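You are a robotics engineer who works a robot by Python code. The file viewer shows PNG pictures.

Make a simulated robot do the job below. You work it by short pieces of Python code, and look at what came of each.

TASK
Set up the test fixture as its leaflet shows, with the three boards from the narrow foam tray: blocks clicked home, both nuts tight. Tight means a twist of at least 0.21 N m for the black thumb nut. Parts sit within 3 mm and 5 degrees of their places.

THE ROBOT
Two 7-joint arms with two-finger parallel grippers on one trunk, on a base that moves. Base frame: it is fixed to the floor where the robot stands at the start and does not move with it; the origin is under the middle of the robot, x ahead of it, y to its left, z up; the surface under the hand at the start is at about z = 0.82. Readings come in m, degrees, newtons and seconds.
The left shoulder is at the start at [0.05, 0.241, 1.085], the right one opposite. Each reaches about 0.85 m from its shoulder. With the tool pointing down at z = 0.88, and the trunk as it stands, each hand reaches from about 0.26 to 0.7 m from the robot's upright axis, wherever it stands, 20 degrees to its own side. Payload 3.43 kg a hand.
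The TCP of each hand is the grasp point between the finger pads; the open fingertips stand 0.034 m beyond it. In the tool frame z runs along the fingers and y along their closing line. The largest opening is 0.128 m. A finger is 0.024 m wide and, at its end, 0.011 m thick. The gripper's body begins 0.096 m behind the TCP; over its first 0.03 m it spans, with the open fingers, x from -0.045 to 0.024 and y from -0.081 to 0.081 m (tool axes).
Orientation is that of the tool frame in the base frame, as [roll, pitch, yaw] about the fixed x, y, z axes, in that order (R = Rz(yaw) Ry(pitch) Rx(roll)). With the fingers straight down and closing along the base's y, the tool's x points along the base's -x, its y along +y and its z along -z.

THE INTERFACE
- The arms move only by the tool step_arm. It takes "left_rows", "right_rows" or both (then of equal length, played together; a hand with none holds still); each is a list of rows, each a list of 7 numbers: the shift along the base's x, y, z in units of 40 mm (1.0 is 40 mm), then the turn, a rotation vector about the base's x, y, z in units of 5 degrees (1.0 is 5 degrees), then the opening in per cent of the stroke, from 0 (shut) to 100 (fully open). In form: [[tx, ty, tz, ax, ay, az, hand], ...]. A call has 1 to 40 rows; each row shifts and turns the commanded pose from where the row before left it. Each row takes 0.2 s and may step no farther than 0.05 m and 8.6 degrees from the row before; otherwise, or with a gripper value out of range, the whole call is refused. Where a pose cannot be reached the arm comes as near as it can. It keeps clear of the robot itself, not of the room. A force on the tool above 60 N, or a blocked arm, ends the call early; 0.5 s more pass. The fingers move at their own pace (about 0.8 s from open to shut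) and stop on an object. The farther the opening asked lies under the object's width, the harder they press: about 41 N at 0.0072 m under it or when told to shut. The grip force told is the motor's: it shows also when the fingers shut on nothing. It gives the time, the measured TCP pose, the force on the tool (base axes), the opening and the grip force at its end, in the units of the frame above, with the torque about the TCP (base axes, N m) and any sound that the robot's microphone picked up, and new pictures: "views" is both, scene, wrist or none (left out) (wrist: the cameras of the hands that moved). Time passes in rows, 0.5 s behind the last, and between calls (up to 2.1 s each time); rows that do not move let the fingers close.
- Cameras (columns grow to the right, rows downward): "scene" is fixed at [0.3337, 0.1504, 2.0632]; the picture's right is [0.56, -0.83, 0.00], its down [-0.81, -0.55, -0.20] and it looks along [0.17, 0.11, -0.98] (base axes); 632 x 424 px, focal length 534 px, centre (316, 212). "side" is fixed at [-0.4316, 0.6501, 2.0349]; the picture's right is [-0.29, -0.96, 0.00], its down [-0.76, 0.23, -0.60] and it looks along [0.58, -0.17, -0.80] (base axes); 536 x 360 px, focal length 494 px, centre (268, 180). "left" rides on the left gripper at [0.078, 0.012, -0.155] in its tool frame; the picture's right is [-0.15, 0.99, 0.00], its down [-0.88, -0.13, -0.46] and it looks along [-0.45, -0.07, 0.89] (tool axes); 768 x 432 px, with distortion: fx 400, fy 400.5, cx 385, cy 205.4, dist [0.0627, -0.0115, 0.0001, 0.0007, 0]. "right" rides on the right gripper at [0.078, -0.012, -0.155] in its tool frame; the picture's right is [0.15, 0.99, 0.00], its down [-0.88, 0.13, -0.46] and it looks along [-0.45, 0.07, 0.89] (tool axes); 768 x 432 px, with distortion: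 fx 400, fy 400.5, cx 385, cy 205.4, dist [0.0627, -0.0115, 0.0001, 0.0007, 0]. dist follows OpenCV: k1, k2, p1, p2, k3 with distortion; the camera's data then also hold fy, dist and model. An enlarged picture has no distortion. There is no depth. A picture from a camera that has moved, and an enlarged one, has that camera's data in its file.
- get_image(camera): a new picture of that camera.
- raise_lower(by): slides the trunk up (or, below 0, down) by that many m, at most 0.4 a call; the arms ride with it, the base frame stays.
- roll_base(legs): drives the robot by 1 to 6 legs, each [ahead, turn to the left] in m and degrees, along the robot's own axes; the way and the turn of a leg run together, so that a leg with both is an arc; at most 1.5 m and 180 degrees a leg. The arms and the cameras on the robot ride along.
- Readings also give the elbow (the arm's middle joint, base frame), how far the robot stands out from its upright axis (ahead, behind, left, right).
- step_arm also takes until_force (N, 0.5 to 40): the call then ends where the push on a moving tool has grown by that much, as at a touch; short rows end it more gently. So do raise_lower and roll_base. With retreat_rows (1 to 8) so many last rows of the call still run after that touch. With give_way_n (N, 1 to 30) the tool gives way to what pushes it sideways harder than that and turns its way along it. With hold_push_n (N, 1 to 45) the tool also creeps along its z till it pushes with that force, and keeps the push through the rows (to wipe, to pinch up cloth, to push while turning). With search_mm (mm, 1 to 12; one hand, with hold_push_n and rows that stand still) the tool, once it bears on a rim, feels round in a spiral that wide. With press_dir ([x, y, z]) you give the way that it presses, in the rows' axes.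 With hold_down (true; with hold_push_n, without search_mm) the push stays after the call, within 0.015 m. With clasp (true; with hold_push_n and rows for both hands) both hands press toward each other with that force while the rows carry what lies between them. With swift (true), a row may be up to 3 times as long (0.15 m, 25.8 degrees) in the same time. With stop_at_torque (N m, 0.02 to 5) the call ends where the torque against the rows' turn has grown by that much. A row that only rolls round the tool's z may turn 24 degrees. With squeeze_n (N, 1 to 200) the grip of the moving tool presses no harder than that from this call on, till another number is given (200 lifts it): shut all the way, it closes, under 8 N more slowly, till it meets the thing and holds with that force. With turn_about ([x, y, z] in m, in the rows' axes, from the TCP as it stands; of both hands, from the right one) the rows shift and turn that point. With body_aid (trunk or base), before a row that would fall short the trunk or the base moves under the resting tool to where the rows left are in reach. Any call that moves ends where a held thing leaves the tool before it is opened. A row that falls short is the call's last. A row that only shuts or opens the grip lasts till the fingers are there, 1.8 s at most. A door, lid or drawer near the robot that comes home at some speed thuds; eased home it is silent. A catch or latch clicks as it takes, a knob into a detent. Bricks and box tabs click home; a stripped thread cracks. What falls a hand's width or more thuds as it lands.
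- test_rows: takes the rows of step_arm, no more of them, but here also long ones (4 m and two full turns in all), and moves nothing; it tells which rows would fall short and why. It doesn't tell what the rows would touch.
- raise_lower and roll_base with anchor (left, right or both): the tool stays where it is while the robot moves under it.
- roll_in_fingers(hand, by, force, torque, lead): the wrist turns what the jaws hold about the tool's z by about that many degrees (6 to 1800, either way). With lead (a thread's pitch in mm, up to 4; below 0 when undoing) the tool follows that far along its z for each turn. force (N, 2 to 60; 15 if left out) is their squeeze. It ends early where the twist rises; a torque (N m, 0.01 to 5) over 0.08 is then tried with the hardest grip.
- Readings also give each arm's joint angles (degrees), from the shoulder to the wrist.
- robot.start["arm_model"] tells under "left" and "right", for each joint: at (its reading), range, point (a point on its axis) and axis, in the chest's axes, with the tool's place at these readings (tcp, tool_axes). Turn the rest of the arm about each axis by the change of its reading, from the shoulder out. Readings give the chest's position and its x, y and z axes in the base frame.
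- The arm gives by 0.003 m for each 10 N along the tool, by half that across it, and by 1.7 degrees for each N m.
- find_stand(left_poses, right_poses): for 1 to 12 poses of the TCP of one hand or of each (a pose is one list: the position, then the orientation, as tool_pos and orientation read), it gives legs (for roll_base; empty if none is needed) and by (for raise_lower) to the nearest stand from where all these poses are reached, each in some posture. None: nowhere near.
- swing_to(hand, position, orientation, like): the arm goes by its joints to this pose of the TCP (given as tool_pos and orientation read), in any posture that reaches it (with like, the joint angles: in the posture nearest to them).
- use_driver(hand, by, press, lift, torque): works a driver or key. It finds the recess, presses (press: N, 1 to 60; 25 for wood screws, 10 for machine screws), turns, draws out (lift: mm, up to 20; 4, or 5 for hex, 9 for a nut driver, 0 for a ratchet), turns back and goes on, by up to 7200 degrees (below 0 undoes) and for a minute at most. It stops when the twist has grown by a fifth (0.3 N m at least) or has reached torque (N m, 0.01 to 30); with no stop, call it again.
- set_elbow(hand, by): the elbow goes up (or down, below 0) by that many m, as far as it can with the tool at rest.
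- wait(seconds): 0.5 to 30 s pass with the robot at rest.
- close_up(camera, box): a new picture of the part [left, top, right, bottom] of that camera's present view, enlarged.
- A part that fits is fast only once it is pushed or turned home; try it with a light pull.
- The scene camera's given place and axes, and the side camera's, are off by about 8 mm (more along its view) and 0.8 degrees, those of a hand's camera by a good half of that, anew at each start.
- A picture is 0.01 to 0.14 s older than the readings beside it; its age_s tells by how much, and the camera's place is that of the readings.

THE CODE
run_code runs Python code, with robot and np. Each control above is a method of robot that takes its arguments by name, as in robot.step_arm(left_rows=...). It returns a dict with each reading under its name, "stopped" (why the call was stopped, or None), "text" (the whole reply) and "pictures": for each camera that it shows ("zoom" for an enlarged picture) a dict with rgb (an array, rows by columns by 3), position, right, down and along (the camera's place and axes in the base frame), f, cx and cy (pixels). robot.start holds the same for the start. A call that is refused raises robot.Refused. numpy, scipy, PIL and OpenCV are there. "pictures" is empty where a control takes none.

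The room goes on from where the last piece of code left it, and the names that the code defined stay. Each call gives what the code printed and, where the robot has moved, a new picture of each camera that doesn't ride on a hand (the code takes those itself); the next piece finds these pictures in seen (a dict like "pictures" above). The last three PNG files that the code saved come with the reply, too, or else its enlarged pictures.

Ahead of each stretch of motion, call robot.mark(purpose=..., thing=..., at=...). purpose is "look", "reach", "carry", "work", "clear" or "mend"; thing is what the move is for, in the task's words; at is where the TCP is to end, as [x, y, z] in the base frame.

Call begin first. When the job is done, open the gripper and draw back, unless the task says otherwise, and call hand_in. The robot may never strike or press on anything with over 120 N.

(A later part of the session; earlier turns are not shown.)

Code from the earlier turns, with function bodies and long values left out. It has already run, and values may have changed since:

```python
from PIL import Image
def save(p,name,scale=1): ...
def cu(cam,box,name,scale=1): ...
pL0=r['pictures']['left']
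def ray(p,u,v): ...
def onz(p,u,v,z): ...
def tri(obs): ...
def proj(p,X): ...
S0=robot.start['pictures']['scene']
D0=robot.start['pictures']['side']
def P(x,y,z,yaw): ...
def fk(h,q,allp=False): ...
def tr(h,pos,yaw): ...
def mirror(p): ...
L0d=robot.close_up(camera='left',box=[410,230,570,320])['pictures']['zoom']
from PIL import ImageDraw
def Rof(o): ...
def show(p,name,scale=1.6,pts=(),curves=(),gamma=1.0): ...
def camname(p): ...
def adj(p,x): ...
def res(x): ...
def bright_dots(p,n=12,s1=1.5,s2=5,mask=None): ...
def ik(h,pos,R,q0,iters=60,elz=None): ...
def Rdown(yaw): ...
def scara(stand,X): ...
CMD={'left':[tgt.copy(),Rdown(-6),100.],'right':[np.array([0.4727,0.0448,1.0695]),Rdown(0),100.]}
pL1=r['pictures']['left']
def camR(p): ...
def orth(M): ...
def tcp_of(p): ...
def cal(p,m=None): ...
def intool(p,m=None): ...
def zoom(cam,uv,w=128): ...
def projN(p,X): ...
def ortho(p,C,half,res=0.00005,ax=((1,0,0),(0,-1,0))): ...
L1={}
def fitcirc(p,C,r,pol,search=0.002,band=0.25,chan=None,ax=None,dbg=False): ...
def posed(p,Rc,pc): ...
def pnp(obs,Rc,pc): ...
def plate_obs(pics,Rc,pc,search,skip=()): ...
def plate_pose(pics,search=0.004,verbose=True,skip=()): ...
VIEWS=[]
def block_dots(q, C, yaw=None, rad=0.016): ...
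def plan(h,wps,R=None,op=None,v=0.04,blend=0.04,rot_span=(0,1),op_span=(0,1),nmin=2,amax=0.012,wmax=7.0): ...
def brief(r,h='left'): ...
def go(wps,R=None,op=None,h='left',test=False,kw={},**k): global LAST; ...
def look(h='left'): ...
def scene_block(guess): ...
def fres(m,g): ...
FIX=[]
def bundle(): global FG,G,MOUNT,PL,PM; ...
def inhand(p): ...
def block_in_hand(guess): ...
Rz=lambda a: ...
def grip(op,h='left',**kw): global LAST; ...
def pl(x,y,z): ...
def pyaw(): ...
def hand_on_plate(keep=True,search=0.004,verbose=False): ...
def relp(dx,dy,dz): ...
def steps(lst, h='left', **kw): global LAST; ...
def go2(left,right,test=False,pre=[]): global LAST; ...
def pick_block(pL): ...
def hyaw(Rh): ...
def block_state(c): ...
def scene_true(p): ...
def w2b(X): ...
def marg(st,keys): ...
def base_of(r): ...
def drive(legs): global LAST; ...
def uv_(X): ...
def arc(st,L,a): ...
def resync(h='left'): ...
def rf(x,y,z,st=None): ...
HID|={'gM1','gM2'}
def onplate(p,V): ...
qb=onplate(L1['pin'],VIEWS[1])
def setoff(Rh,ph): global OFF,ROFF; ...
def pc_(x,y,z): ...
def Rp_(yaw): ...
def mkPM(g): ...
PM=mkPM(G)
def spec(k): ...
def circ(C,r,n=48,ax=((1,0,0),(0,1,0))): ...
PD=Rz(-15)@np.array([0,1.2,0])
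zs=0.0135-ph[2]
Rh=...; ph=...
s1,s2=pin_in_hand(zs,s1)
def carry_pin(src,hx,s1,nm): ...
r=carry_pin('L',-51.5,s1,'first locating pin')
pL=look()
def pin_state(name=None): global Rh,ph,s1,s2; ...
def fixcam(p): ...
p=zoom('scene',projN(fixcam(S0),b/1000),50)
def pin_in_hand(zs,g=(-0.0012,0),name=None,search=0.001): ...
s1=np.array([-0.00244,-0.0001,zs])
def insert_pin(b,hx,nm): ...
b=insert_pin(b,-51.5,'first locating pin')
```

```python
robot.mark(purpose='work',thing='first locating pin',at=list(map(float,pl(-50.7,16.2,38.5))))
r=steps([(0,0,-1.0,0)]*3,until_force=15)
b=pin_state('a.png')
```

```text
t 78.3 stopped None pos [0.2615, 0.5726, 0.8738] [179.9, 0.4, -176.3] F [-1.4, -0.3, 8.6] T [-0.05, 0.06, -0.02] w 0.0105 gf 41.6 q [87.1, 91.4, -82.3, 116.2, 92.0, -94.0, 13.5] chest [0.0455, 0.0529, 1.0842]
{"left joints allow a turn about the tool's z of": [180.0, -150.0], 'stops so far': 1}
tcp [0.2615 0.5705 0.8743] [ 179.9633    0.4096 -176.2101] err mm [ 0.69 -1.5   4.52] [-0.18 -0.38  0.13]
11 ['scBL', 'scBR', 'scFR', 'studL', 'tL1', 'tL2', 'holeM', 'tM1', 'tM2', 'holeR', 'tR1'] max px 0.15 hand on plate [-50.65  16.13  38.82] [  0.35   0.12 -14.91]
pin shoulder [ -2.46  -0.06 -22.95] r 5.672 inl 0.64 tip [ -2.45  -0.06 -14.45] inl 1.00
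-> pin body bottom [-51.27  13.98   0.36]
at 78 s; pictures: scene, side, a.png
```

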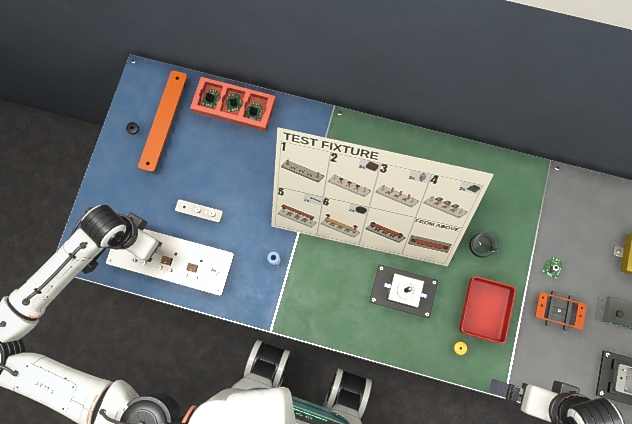

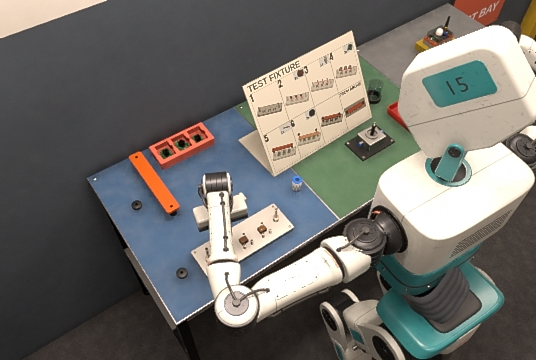

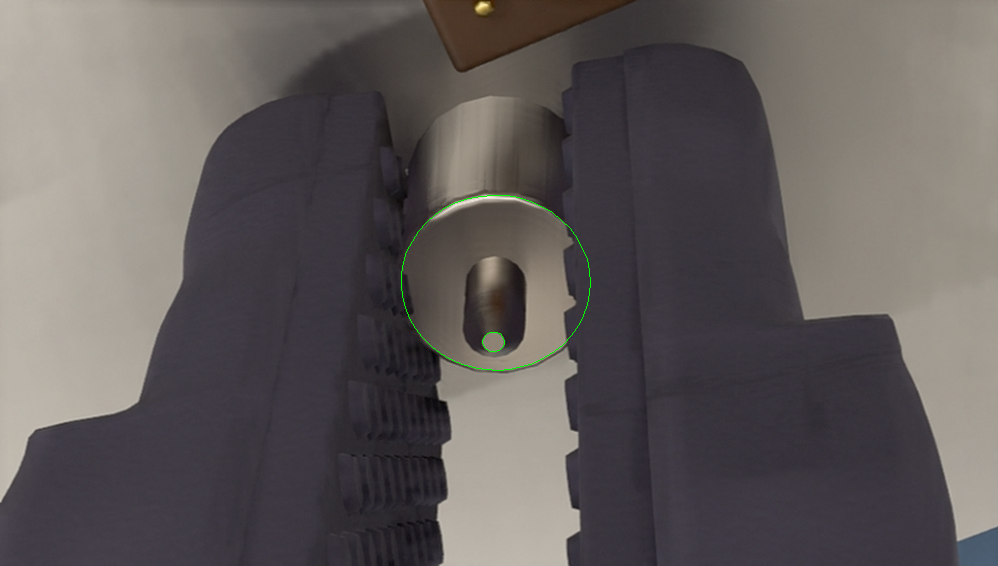

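```python
p=zoom('left',projN(inhand(pL0),s1)); q=inhand(p)
for hh in (0.015,0.0155,0.016,0.0165): print(hh,projN(q,circ(s1-[0,0,hh],0.006))[:,1].min()*1.3)
q1=onplate(L1['studL'],VIEWS[1])
for z in (0.0155,0.016):
    f=fitcirc(q1,[-0.074,-0.026,z],0.0042,-1,search=0.0005,band=0.15); print(z,f['X']*1000,f['r'],f['inl'])
for z in (0.013,0.0135):
    f=fitcirc(q1,[-0.112,0,z],0.0088,-1,search=0.0005,band=0.1); print(z,f['X']*1000,f['r'],f['inl'])
for z in (0.0135,0.014):
    f=fitcirc(qb,[-0.006,0.125,z],0.0057,-1,search=0.0003,band=0.1); print(z,f['X']*1000,f['r'],f['inl'])
show(p,'a.png',1.6,curves=[projN(q,circ(s1-[0,0,0.016],0.006))])
```

```text
0.015 103.33536876004321
0.0155 100.6512399809137
0.016 97.97916144293245
0.0165 95.31905217955402
0.0155 [-73.7926 -26.0786  15.5   ] 0.003904784454951347 0.8194444444444444
0.016 [-74.0914 -26.003   16.    ] 0.0038970957417568917 0.8194444444444444
0.013 [-111.6572   -0.041    13.    ] 0.008626692988868423 0.8333333333333334
0.0135 [-111.8791   -0.0172   13.5   ] 0.008608779764962635 0.8333333333333334
0.0135 [ -5.8103 125.0645  13.5   ] 0.005704914031942991 0.6805555555555556
0.014 [ -6.2425 124.8384  14.    ] 0.0056935679035404274 0.6805555555555556
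at 78 s; pictures: a.png
```

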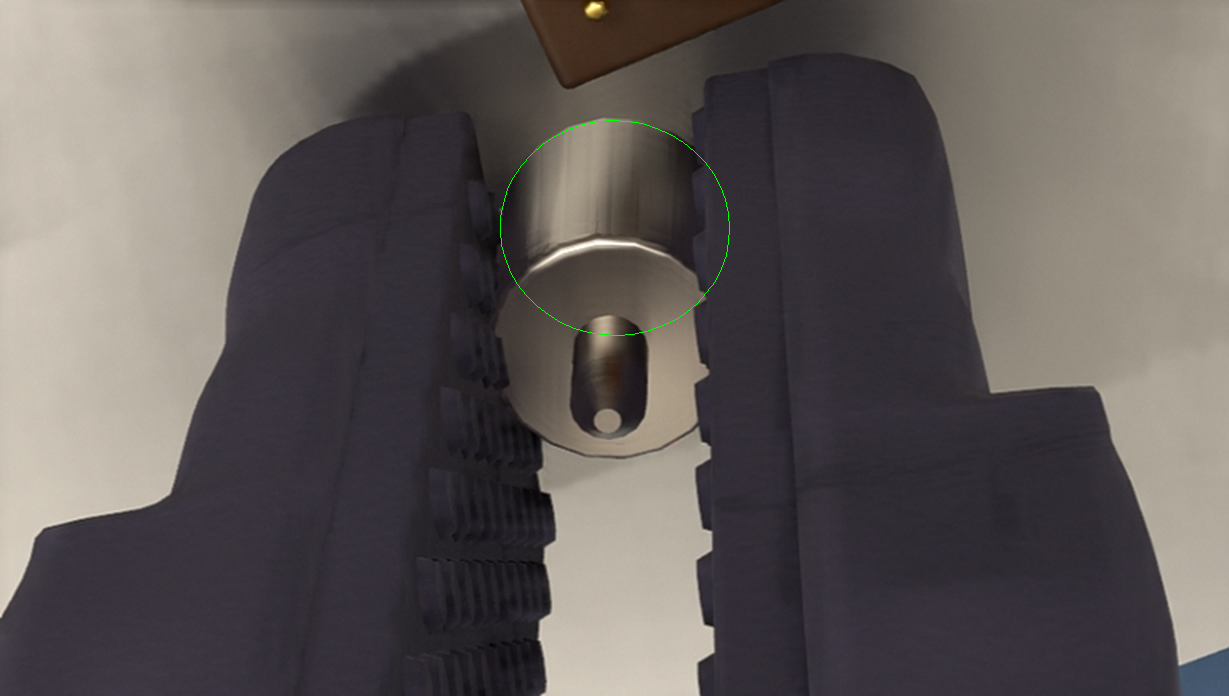

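```python
def next_pin(s,nm,prev,up=3.4):
    robot.mark(purpose='clear',thing=prev,at=list(map(float,CMD['left'][0])))
    r=steps([(0,0,up,0,16),(0,0,0,0,16)])
    x,y=PM['pin'+s][:2]*1000+PD[:2]
    robot.mark(purpose='reach',thing=nm,at=list(map(float,pl(x,y,36))))
    here=CMD['left'][0]
    return go([here+[0,0,0.036],pc_(x,y,75),pc_(x,y,36)],R=Rp_(-15),op=20,op_span=(0.35,0.6),blend=0.014,v=0.03,amax=0.008)
PD=Rz(-15)@np.array([0,2.0,0]); OFF=np.array([0.0,0.0,-0.0007]); ROFF=np.eye(3)
r=next_pin('M','second locating pin','first locating pin')
```

```text
t 79.1 stopped None pos [0.2615, 0.5715, 0.8735] [179.9, 0.4, -176.3] F [0.4, -0.5, -0.3] T [0.0, 0.01, -0.01] w 0.0204 gf 0.0 q [87.0, 91.4, -82.3, 116.4, 92.0, -93.9, 13.6] chest [0.0459, 0.0534, 1.084]
{"left joints allow a turn about the tool's z of": [180.0, -150.0], 'stops so far': 1}
t 81.6 stopped None pos [0.3911, 0.5286, 0.8703] [-179.9, -0.1, -176.3] F [-0.9, 1.0, 1.2] T [-0.01, 0.0, -0.02] w 0.0245 gf 0.1 q [87.3, 65.2, -82.4, 98.4, 89.7, -95.3, 21.7] chest [0.0461, 0.0541, 1.0842]
{"left joints allow a turn about the tool's z of": [190.0, -150.0], 'stops so far': 1}
at 82 s; pictures: scene, side
```

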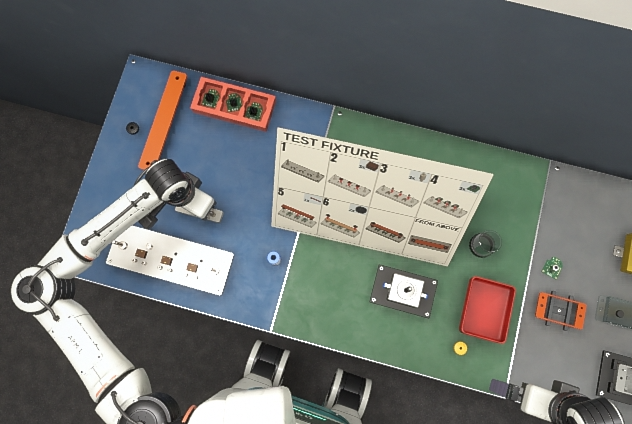

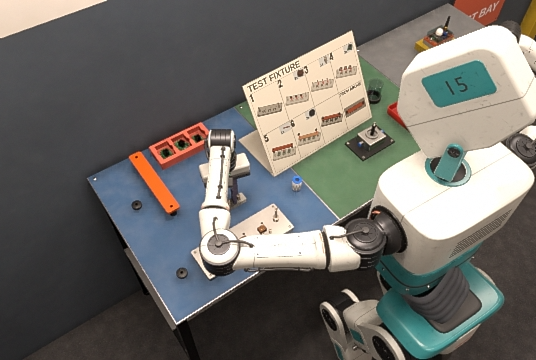

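```python
def stereo(X,r,pol,search=0.001,band=0.2,w=(50,42),names=None):
    ob=[]
    for cam,P0,ww,i in (('scene',S0,w[0],0),('side',D0,w[1],1)):
        p=zoom(cam,projN(fixcam(P0),X),ww); q=fixcam(p); f=fitcirc(q,X,r,pol,search=search,band=band)
        if names: show(p,names[i],1.4,curves=[projN(q,circ(f['X'],f['r']))] if f else [])
        if f: print(cam,np.round(f['X']*1000,2),'r %.2f inl %.2f'%(f['r']*1000,f['inl'])); ob.append((q,*f['uv']))
    if len(ob)==2: print('stereo',tri(ob)[0]*1000)
stereo(np.array([-0.0515,0.0135,0.016]),0.0057,-1,0.0005,0.1,names=['b.png','c.png'])
def pin_free(g=(-0.002,0),z=-0.0225):
    g=np.array([*g,z]); p=zoom('left',projN(inhand(pL0),g)); q=inhand(p)
    f=fitcirc(q,g,0.0057,-1,search=0.003,band=0.1); X=q['position']+(f['X']-q['position'])*0.005698/f['r']; print('pin',np.round(X*1000,2),f['inl']); show(p,'a.png',1.2,curves=[projN(q,circ(f['X'],f['r']))]); assert f['inl']>0.9; return X
s1=pin_free(); zs=s1[2]
```

```text
scene [-51.17  13.77  16.  ] r 5.58 inl 0.92
side [-51.44  14.13  16.  ] r 5.89 inl 0.22
stereo [-51.3221  13.9366  15.9904]
pin [ -2.71   1.63 -21.61] 1.0
at 82 s; pictures: b.png, c.png, a.png
```

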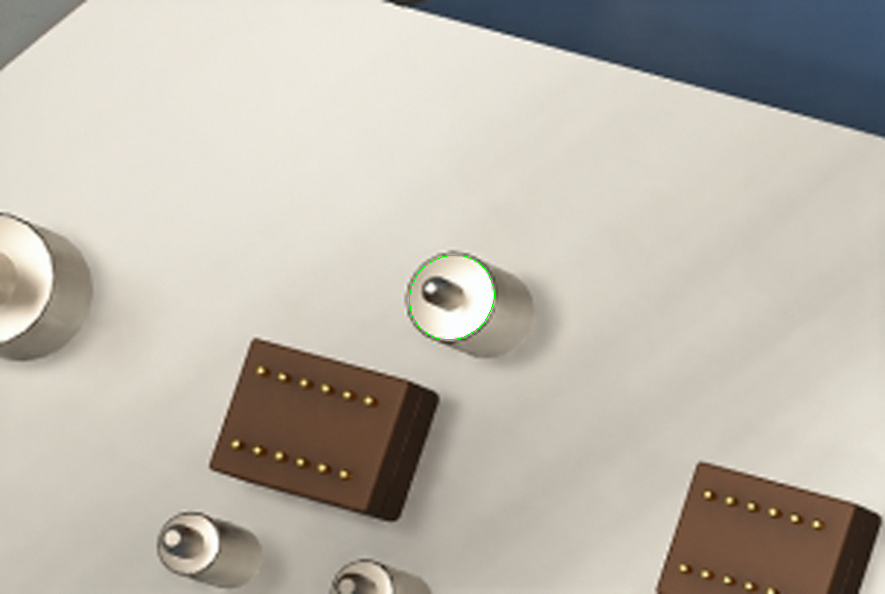

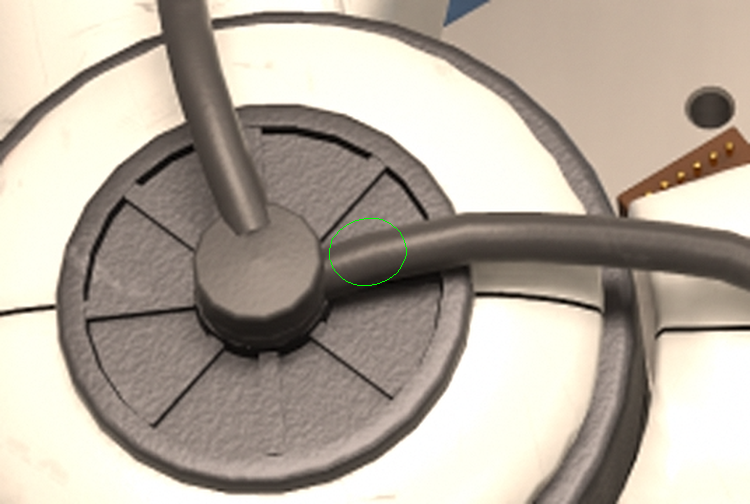

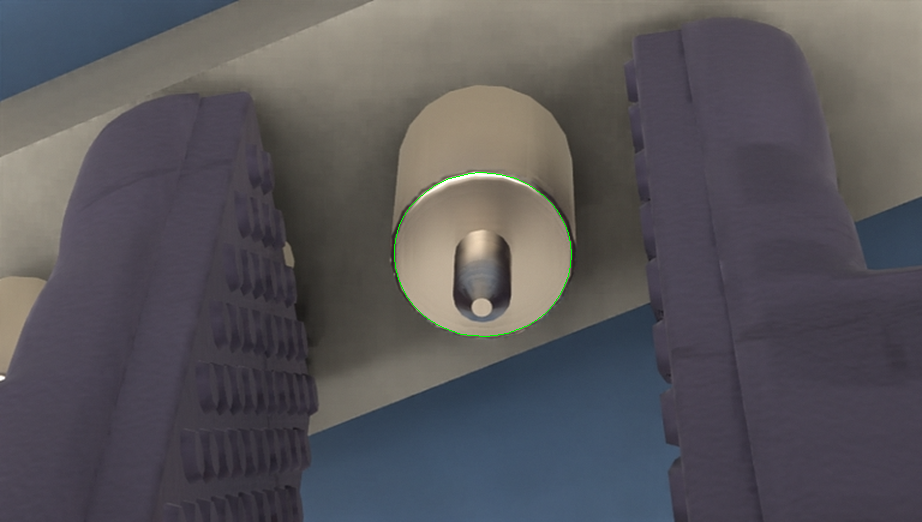

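```python
def grab_pin(s):
    global s1,s2
    d=Rz(75)@np.array([0,s1[1]*1000*0.75,0])
    r=steps([(d[0],d[1],0,0,15),(0,0,0,0,0),(0,0,0,0,0)]); assert 0.009<r['left_width']<0.013 and r['left_grasp_force']>30
    s1,s2=pin_in_hand(zs,(s1[0],0),search=0.0012); HID.add('pin'+s)
grab_pin('M')
OFF=np.array([0.0003,-0.0004,-0.0005])
r=carry_pin('M',10.5,s1,'second locating pin')
```

```text
t 82.5 stopped None pos [0.3911, 0.5323, 0.8707] [-179.9, -0.1, -176.3] F [1.0, -0.5, -0.3] T [-0.01, 0.02, 0.03] w 0.0104 gf 40.9 q [87.3, 65.4, -82.4, 98.2, 89.7, -95.3, 21.3] chest [0.0462, 0.054, 1.0842]
{'left_mean force': [0.21, -0.61, 0.21], 'right_mean force': [0.21, -0.04, 0.25], "left joints allow a turn about the tool's z of": [190.0, -150.0], 'stops so far': 1}
pin shoulder [ -2.52  -0.   -21.61] r 5.721 inl 0.60 tip [ -2.68   0.05 -13.11] inl 0.92
t 85.0 stopped None pos [0.2809, 0.5131, 0.8867] [-179.9, -0.1, -176.3] F [0.0, -0.1, 0.0] T [0.02, 0.01, 0.01] w 0.0104 gf 41.3 q [89.2, 84.5, -81.2, 122.0, 94.2, -96.8, 26.3] chest [0.0462, 0.054, 1.0839]
{"left joints allow a turn about the tool's z of": [190.0, -140.0], 'stops so far': 1}
at 85 s; pictures: scene, side, 495_zoom.png
```

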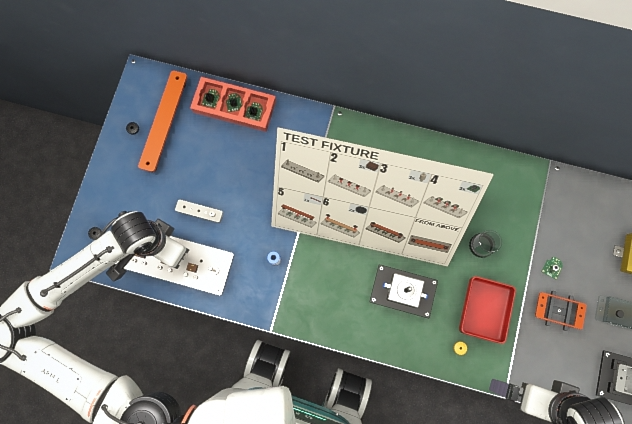

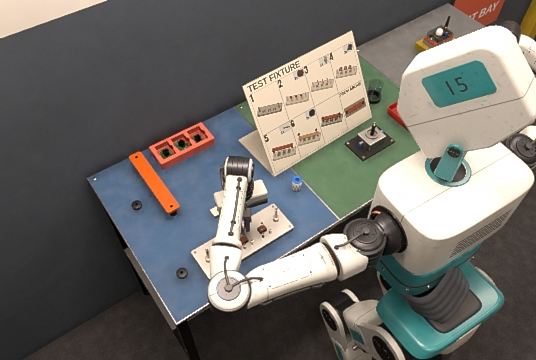

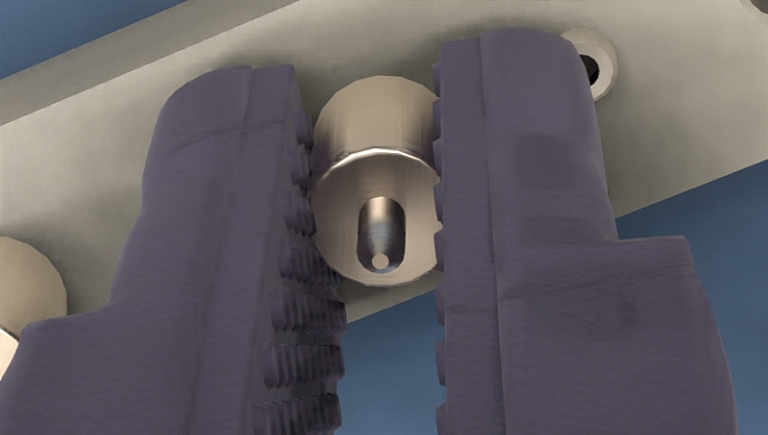

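```python
HID.add('holeL')
def pin_state(name=None):
    global s1,s2,Rh,ph
    Rh,ph,pL=hand_on_plate(keep=False); s1,s2=pin_in_hand(zs,s1,name=name); b=(ph+Rh@(s1-[0,0,0.016]))*1000; print('-> pin body bottom',np.round(b,2)); return b
def insert_pin(b,hx):
    dx,dy=hx-b[0],13.5-b[1]; assert np.hypot(dx,dy)<3
    if np.hypot(dx,dy)>0.9:
        dz=12.3-b[2]; r=steps([(dx*.45,dy*.45,dz*.5,0),(dx*.3,dy*.3,dz*.5,0)]); b=pin_state(); dx,dy=hx-b[0],13.5-b[1]
    if np.hypot(dx,dy)>0.9: return b
    n=7; r=steps([(dx*.65,dy*.65,-1,0)]+[(0,0,-(b[2]+0.8)/n,0)]*n,until_force=9)
    return pin_state('a.png')
b=pin_state('a.png'); b=insert_pin(b,10.5)
```

```text
tcp [0.2808 0.5127 0.8874] [-179.8429   -0.1052 -176.2095] err mm [ 0.43 -0.61 -0.38] [-0.16  0.09  0.15]
12 ['scBL', 'scBR', 'scFR', 'studL', 'studR', 'tL1', 'tL2', 'tM1', 'tM2', 'holeR', 'tR1', 'tR2'] max px 0.16 hand on plate [11.83 16.17 52.09] [ -0.06  -0.02 -14.91]
pin shoulder [ -2.54   0.01 -21.61] r 5.682 inl 0.62 tip [ -2.67   0.05 -13.11] inl 1.00
-> pin body bottom [11.17 13.68 14.48]
t 86.8 stopped None pos [0.2797, 0.5145, 0.873] [-180.0, 0.0, -176.3] F [0.3, 0.8, 5.5] T [0.01, 0.05, 0.0] w 0.0104 gf 40.6 q [87.4, 84.9, -82.2, 122.3, 92.6, -94.5, 26.0] chest [0.0459, 0.0537, 1.0841]
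{"left joints allow a turn about the tool's z of": [190.0, -140.0], 'stops so far': 1}
tcp [0.2793 0.5135 0.8742] [ 179.9453    0.0853 -176.238 ] err mm [-0.85 -0.22  2.71] [ 0.06 -0.08  0.12]
11 ['scBL', 'scBR', 'scFR', 'studR', 'tL1', 'tL2', 'tM1', 'tM2', 'holeR', 'tR1', 'tR2'] max px 0.16 hand on plate [10.89 15.76 38.05] [ -0.02   0.02 -14.9 ]
pin shoulder [ -2.53   0.01 -21.61] r 5.689 inl 0.61 tip [ -2.67   0.06 -13.11] inl 1.00
-> pin body bottom [10.22 13.31  0.45]
at 87 s; pictures: scene, side, a.png
```

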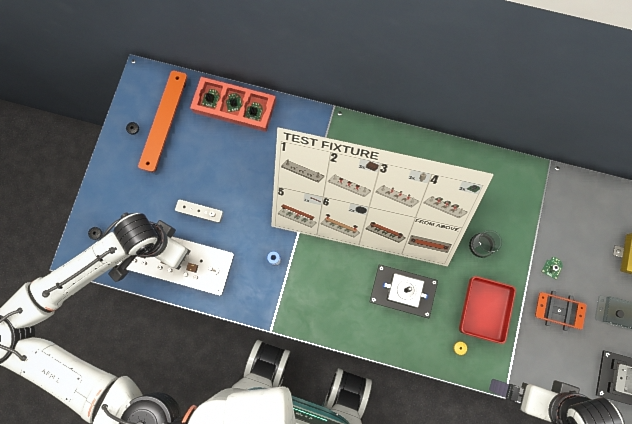

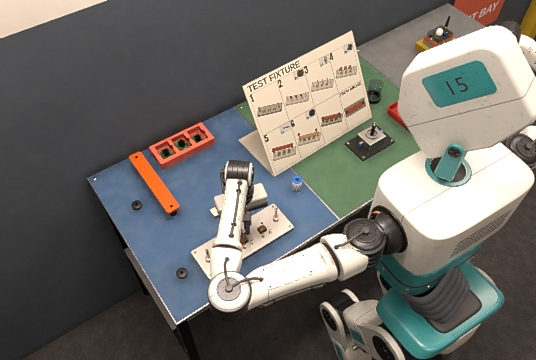

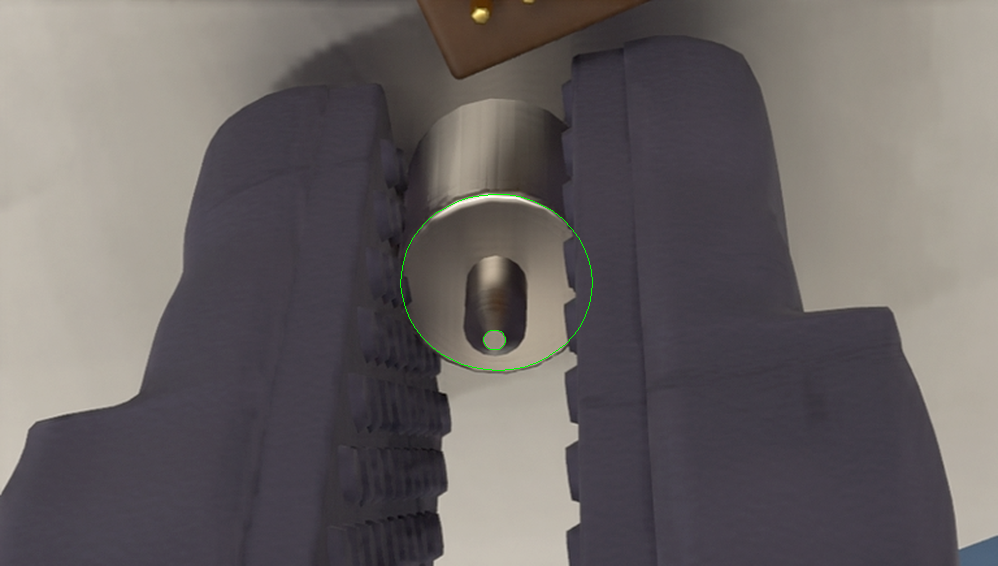

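```python
OFF=np.array([0.0004,-0.0013,-0.0005])
r=next_pin('R','third locating pin','second locating pin',up=2.0); HID.add('holeM')
s1=pin_free(); zs=s1[2]; pL=look()
```

```text
t 87.8 stopped None pos [0.2808, 0.5145, 0.8715] [-180.0, 0.0, -176.3] F [0.5, -0.3, 0.0] T [-0.03, -0.01, 0.04] w 0.0202 gf 0.0 q [87.3, 85.1, -82.2, 122.3, 92.6, -94.5, 25.9] chest [0.0462, 0.054, 1.0839]
{"left joints allow a turn about the tool's z of": [190.0, -140.0], 'stops so far': 1}
t 90.3 stopped None pos [0.4029, 0.497, 0.8699] [179.9, 0.3, -176.3] F [0.7, 0.2, 0.4] T [0.02, 0.0, 0.0] w 0.026 gf 0.1 q [87.4, 61.8, -82.6, 100.7, 89.5, -95.1, 27.3] chest [0.0461, 0.0541, 1.0845]
{"left joints allow a turn about the tool's z of": [200.0, -140.0], 'stops so far': 1}
pin [ -1.63  -0.29 -21.31] 1.0
tcp [0.4034 0.497  0.8709] [ 179.8566    0.2276 -176.2665] err mm [ 0.3  -0.23 -0.79] [ 0.16 -0.22  0.09]
at 90 s; pictures: scene, side, a.png
```

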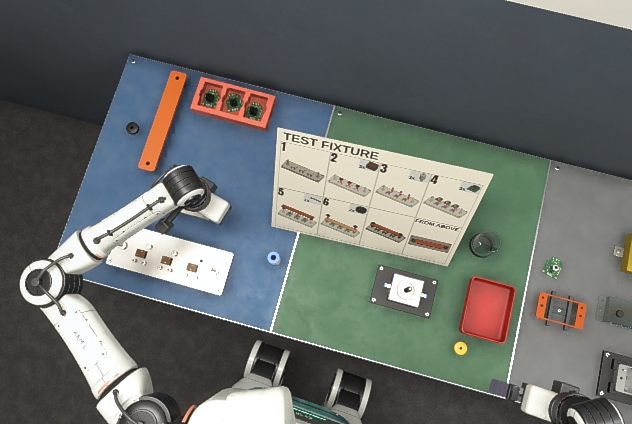

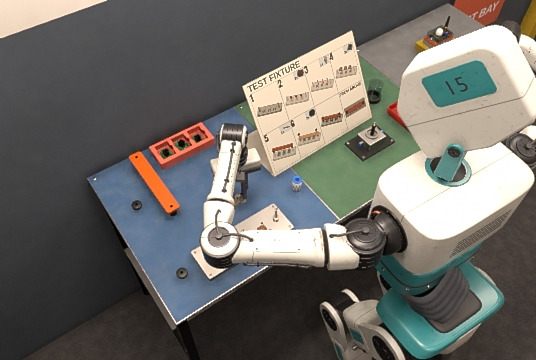

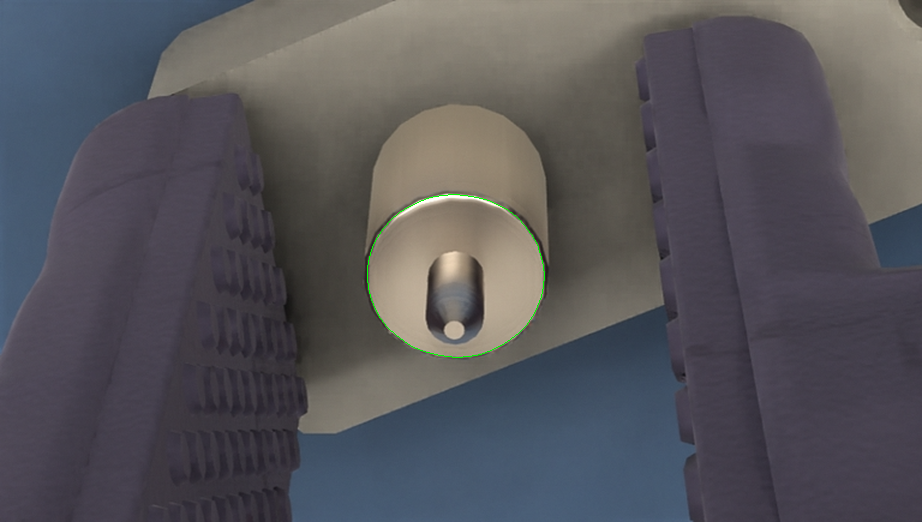

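```python
zs-=0.0003
r=grip(0); assert 0.009<r['left_width']<0.013
s1,s2=pin_in_hand(zs,(s1[0],0),search=0.0012); HID.add('pinR')
OFF=np.array([0.0005,-0.0008,-0.0005])
r=carry_pin('R',72.5,s1,'third locating pin')
```

```text
t 91.1 stopped None pos [0.4029, 0.4971, 0.8698] [179.9, 0.3, -176.3] F [0.1, -0.2, -0.6] T [-0.02, -0.04, 0.04] w 0.0104 gf 41.2 q [87.4, 61.8, -82.6, 100.7, 89.5, -95.1, 27.3] chest [0.0462, 0.054, 1.0845]
{'left_mean force': [-0.02, 0.16, -0.03], 'right_mean force': [-0.19, -0.09, 0.0], "left joints allow a turn about the tool's z of": [200.0, -140.0], 'stops so far': 1}
pin shoulder [ -1.61   0.04 -21.61] r 5.746 inl 0.61 tip [ -1.78   0.17 -13.11] inl 1.00
t 93.4 stopped None pos [0.2983, 0.4544, 0.8858] [179.9, -0.1, -176.3] F [0.1, -0.5, -1.5] T [-0.03, 0.05, 0.0] w 0.0103 gf 40.6 q [88.3, 76.1, -80.3, 126.4, 94.5, -96.8, 39.1] chest [0.0443, 0.0539, 1.0858]
{"left joints allow a turn about the tool's z of": [210.0, -130.0], 'stops so far': 1}
at 93 s; pictures: scene, side, 535_zoom.png
```

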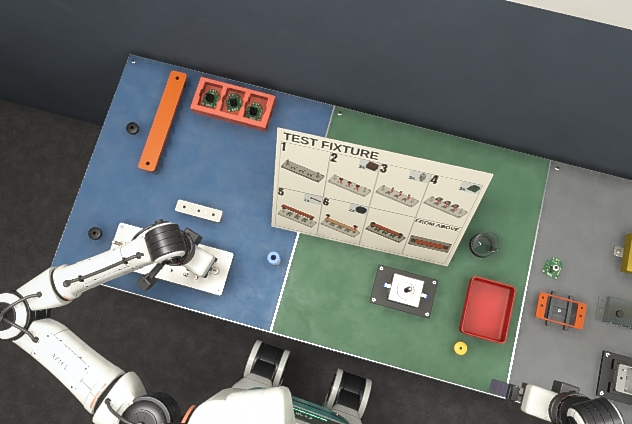

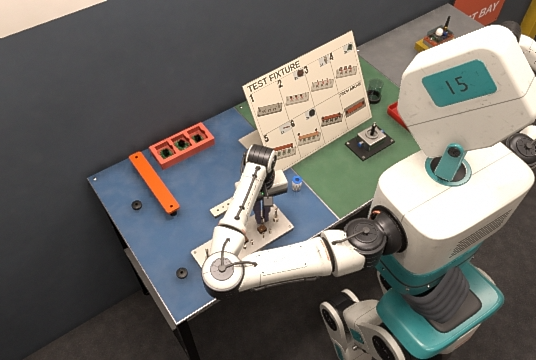

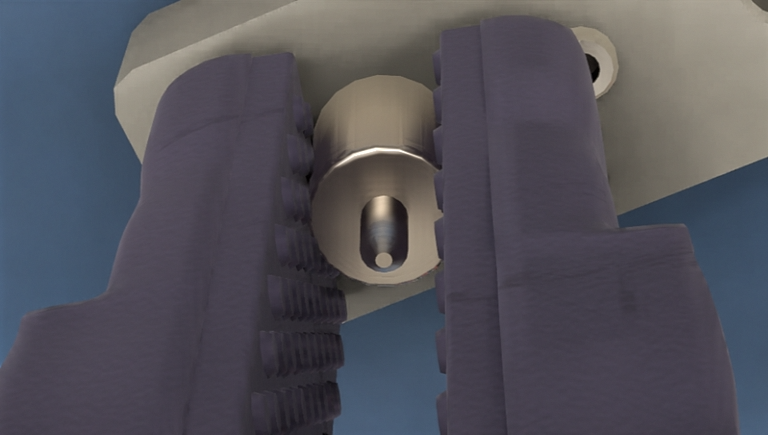

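```python
b=pin_state('a.png')
p=zoom('side',projN(fixcam(D0),b/1000),42); show(p,'b.png',2)
b=insert_pin(b,72.4)
p=zoom('side',projN(fixcam(D0),b/1000),42); show(p,'c.png',2)
```

```text
tcp [0.2983 0.4544 0.8865] [ 179.85      0.0476 -176.2974] err mm [-0.73 -0.53 -1.24] [ 0.15 -0.04  0.06]
8 ['scFR', 'studR', 'tM1', 'tM2', 'tR1', 'tR2', 'hs1', 'hs2'] max px 0.17 hand on plate [72.71 13.86 51.72] [  0.     0.07 -14.92]
pin shoulder [ -1.61   0.05 -21.61] r 5.713 inl 0.68 tip [ -1.78   0.14 -13.11] inl 1.00
-> pin body bottom [72.2  12.32 14.11]
t 93.9 stopped None pos [0.3004, 0.454, 0.8854] [179.8, -0.1, -176.3] F [-0.8, 0.1, -1.2] T [0.01, -0.03, 0.0] w 0.0103 gf 40.8 q [88.2, 75.8, -80.3, 126.2, 94.2, -96.7, 39.2] chest [0.0443, 0.0538, 1.0858]
{"left joints allow a turn about the tool's z of": [210.0, -130.0], 'stops so far': 1}
tcp [0.3004 0.4539 0.8846] [ 179.9705    0.1521 -176.1878] err mm [ 0.5  -1.13 -1.36] [ 0.04 -0.15  0.17]
8 ['scFR', 'studR', 'tM1', 'tM2', 'tR1', 'tR2', 'hs1', 'hs2'] max px 0.14 hand on plate [73.39 15.24 50.63] [  0.04   0.09 -14.94]
pin shoulder [ -1.61   0.05 -21.61] r 5.712 inl 0.68 tip [ -1.78   0.13 -13.11] inl 1.00
-> pin body bottom [72.87 13.73 13.02]
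t 95.8 stopped None pos [0.2987, 0.4546, 0.8729] [179.8, 0.0, -176.3] F [-1.9, 0.1, 4.7] T [0.0, 0.14, -0.04] w 0.0103 gf 41.2 q [86.4, 76.1, -81.2, 126.4, 92.4, -94.8, 38.9] chest [0.044, 0.0535, 1.0859]
{"left joints allow a turn about the tool's z of": [210.0, -130.0], 'stops so far': 1}
tcp [0.2998 0.4539 0.873 ] [ 179.8984    0.1043 -176.2653] err mm [ 0.09 -1.39  1.88] [ 0.11 -0.1   0.09]
8 ['scFR', 'studR', 'tM1', 'tM2', 'tR1', 'tR2', 'hs1', 'hs2'] max px 0.22 hand on plate [73.02 15.11 37.54] [  0.08   0.13 -14.92]
pin shoulder [ -1.61   0.05 -21.61] r 5.717 inl 0.72 tip [ -1.78   0.12 -13.11] inl 1.00
-> pin body bottom [72.48 13.63 -0.07]
at 96 s; pictures: scene, side, b.png, a.png, c.png
```

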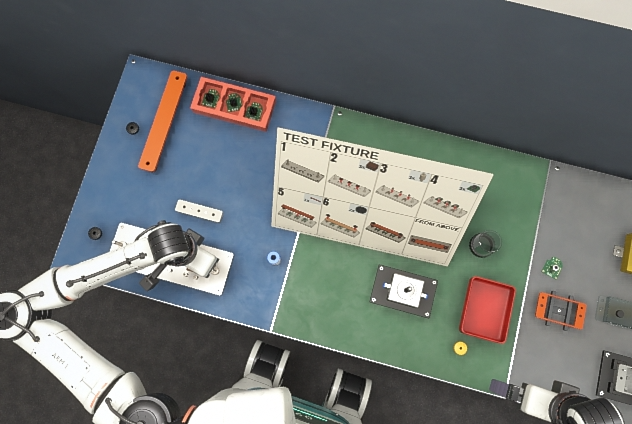

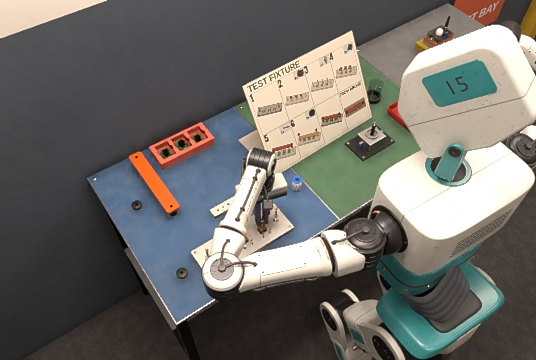

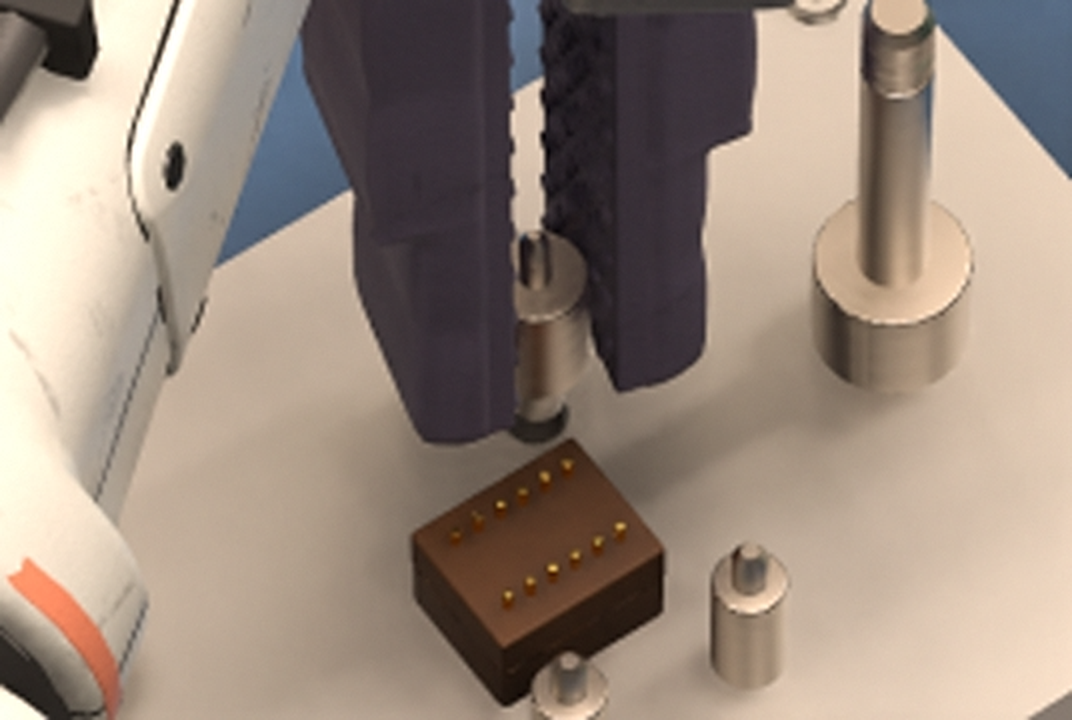

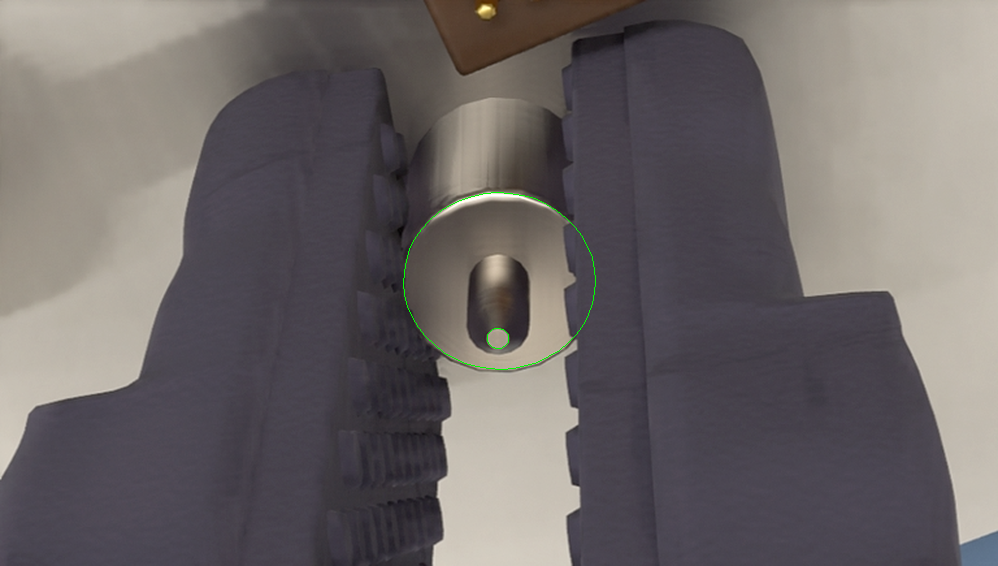

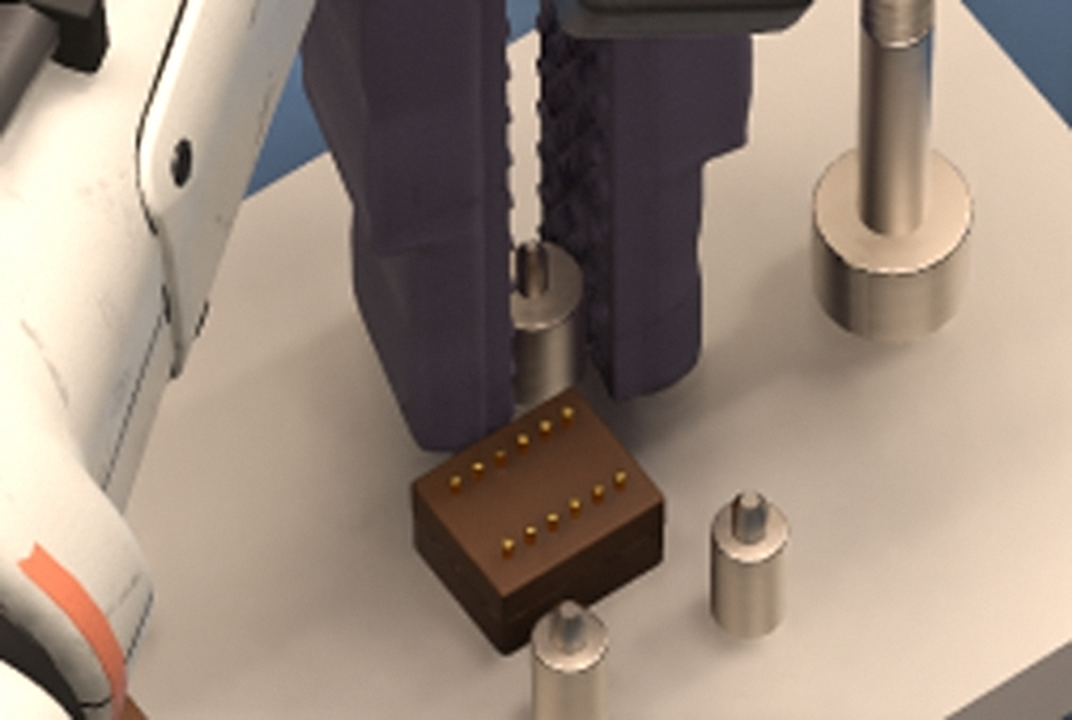

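```python
HID.add('holeR')
SBd=[zoom('scene',uv,48) for uv in ((210,98),(233,103),(255,111))]
DBd=[zoom('side',uv,40) for uv in ((168,151),(182,143),(197,136))]
def grid_ortho(q,C,half,res,gamma=0.6,step=0.01):
    im=Image.fromarray((255*(ortho(q,C,half,res)/255.)**gamma).astype(np.uint8)); d=ImageDraw.Draw(im); n=im.width//2
    for g in np.arange(np.ceil((C[0]-half)/step),np.floor((C[0]+half)/step)+1):
        u=n+(g*step-C[0])/res; d.line([u,0,u,8],fill=(255,255,0)); d.text((u+2,8),'%d'%round(g*step*1000),fill=(255,255,0))
    for g in np.arange(np.ceil((C[1]-half)/step),np.floor((C[1]+half)/step)+1):
        v=n-(g*step-C[1])/res; d.line([0,v,8,v],fill=(255,255,0)); d.text((10,v-5),'%d'%round(g*step*1000),fill=(255,255,0))
    return np.array(im)
CB=[(-0.026,0.406),(0.030,0.406),(0.086,0.406)]
Image.fromarray(np.hstack([grid_ortho(fixcam(p),[*c_,0.014],0.036,0.00015) for p,c_ in zip(SBd,CB)])).save('a.png')
Image.fromarray(np.hstack([grid_ortho(fixcam(p),[*c_,-0.0036],0.036,0.00015) for p,c_ in zip(SBd,CB)])).save('b.png')
Image.fromarray(np.hstack([grid_ortho(onplate(L0d,VIEWS[0]),[*c_,0.014],0.036,0.00015) for p,c_ in zip(DBd,CB)])).save('c.png')
```

```text
at 96 s; pictures: a.png, b.png, c.png
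```

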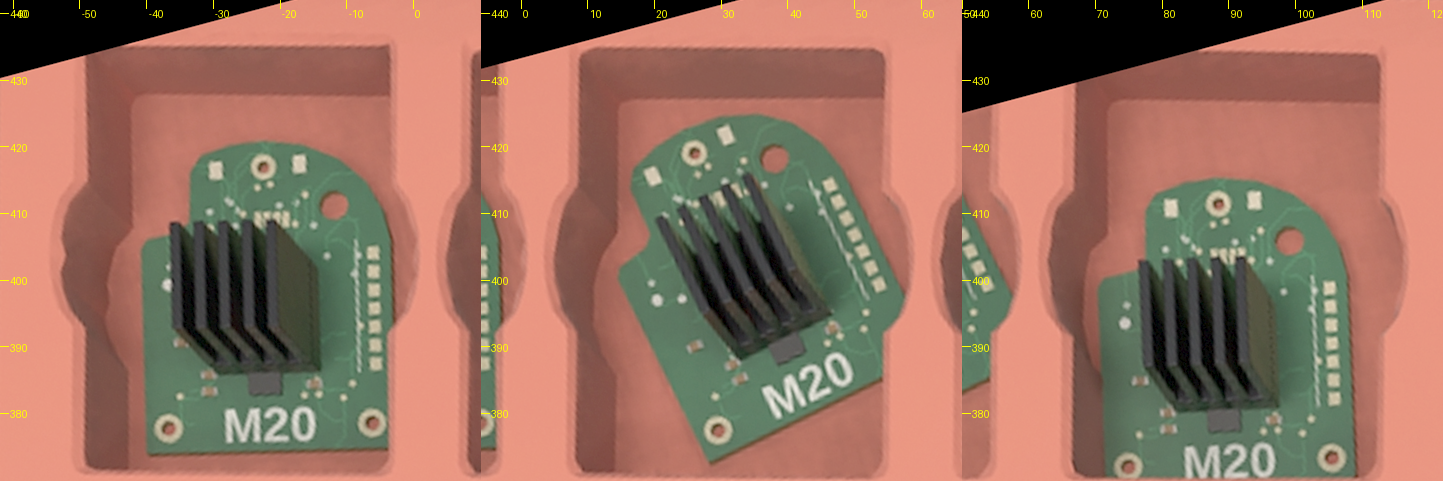

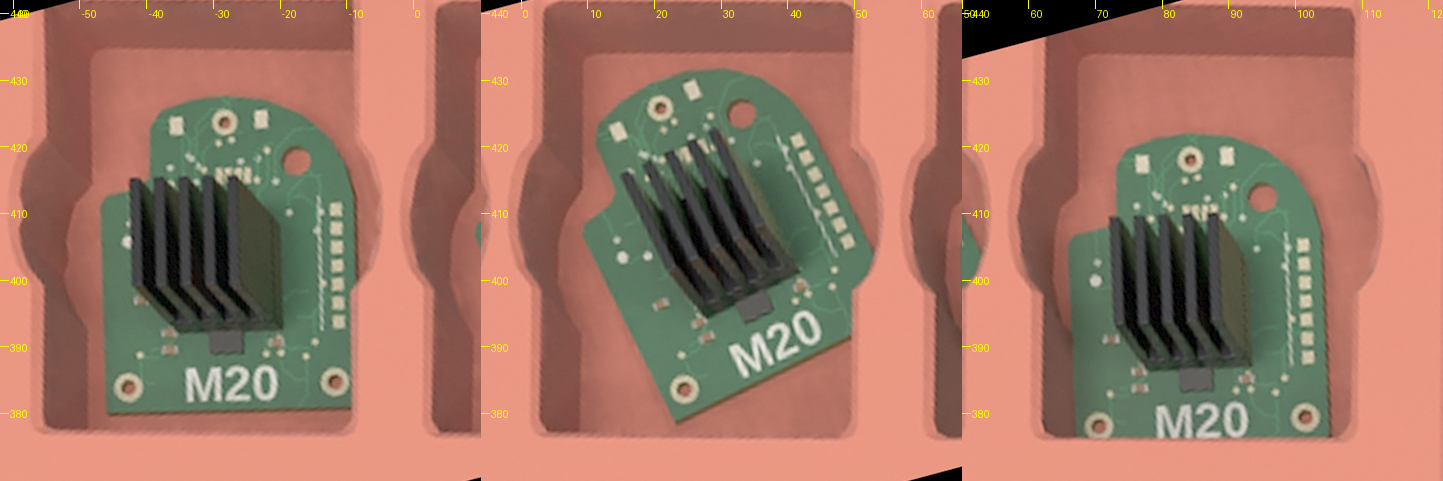

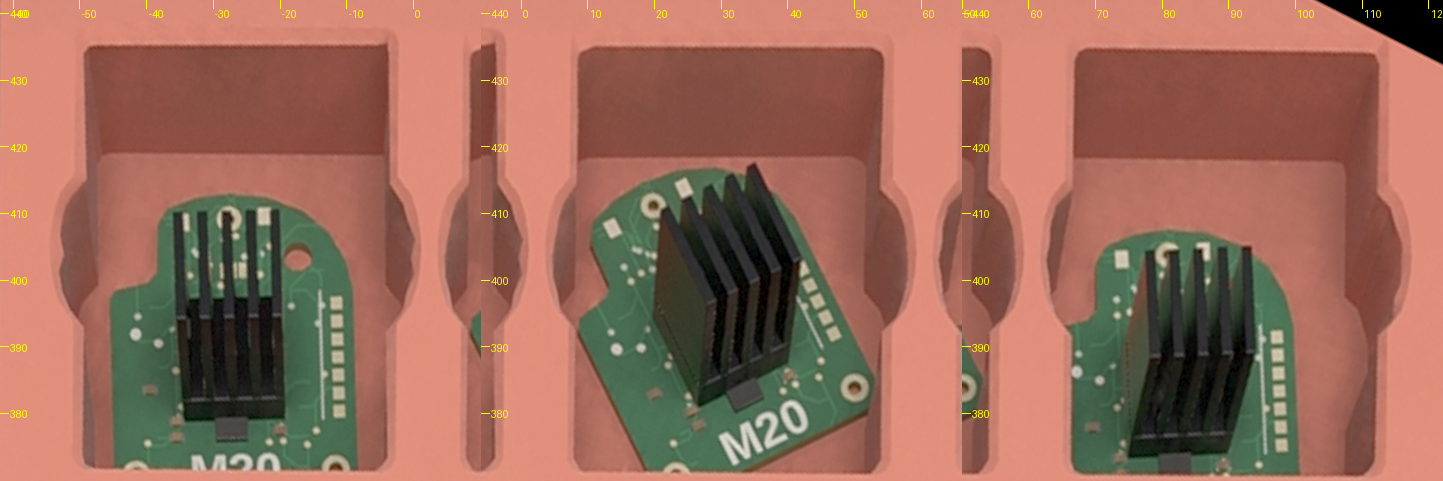

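```python
qs=fixcam(S0); qd=fixcam(D0)
def edge_rows(img,cols,r0,r1):
    g=img.astype(float).mean(2); out=[]
    for c_ in cols:
        d=np.abs(np.diff(g[r0:r1,c_-1:c_+2].mean(1))); j=d.argmax(); w=d[max(j-2,0):j+3]; out.append((c_+.5,r0+1+(np.arange(max(j-2,0),max(j-2,0)+len(w))*w).sum()/w.sum()))
    return out
es=edge_rows(S0['rgb'],[540,620],0,45); ed=edge_rows(D0['rgb'],[10,110],0,55); print(es,ed)
for y in (0.48,0.5,0.52,0.55,0.6,0.65):
    out=[]
    for q_,e in ((qs,es),(qd,ed)):
        for u,v in e:
            o_,d_=ray(q_,u,v); out.append((o_+d_*(y-o_[1])/d_[1])[2])
    print(y,np.round(out,3))
q0=onplate(pL0,VIEWS[0]); print('wall foot',onz(q0,1085/1.6,40/1.6,-0.835),onz(q0,1160/1.6,2/1.6,-0.835))
q0=onplate(pL1,VIEWS[1]); print('wall foot',onz(q0,815/1.5,172/1.5,-0.835),onz(q0,1130/1.5,8/1.5,-0.835))
print('table back',onz(qs,130,55,-0.016),onz(qs,335,105,-0.016))
d=robot.get_image(camera='side')['pictures']['side']
pa=zoom('side',(245,75),60); pb=zoom('scene',(280,132),60); show(pa,'a.png',1.5); show(pb,'b.png',1.5)
```

```text
[(540.5, np.float64(8.294611616515047)), (620.5, np.float64(27.10907811400422))] [(10.5, np.float64(34.89209115281501)), (110.5, np.float64(3.1599999999999984))]
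0.48 [0.507 0.506 0.51  0.5  ]
0.5 [0.479 0.479 0.497 0.487]
0.52 [0.452 0.452 0.485 0.475]
0.55 [0.411 0.41  0.466 0.455]
0.6 [0.342 0.342 0.434 0.423]
0.65 [0.274 0.273 0.402 0.391]
wall foot [-0.7165  0.474  -0.835 ] [-0.8358  0.4714 -0.835 ]
wall foot [-0.4217  0.4782 -0.835 ] [-0.9202  0.5039 -0.835 ]
table back [-0.2667  0.4663 -0.016 ] [ 0.2706  0.4703 -0.016 ]
at 96 s; pictures: a.png, b.png
```

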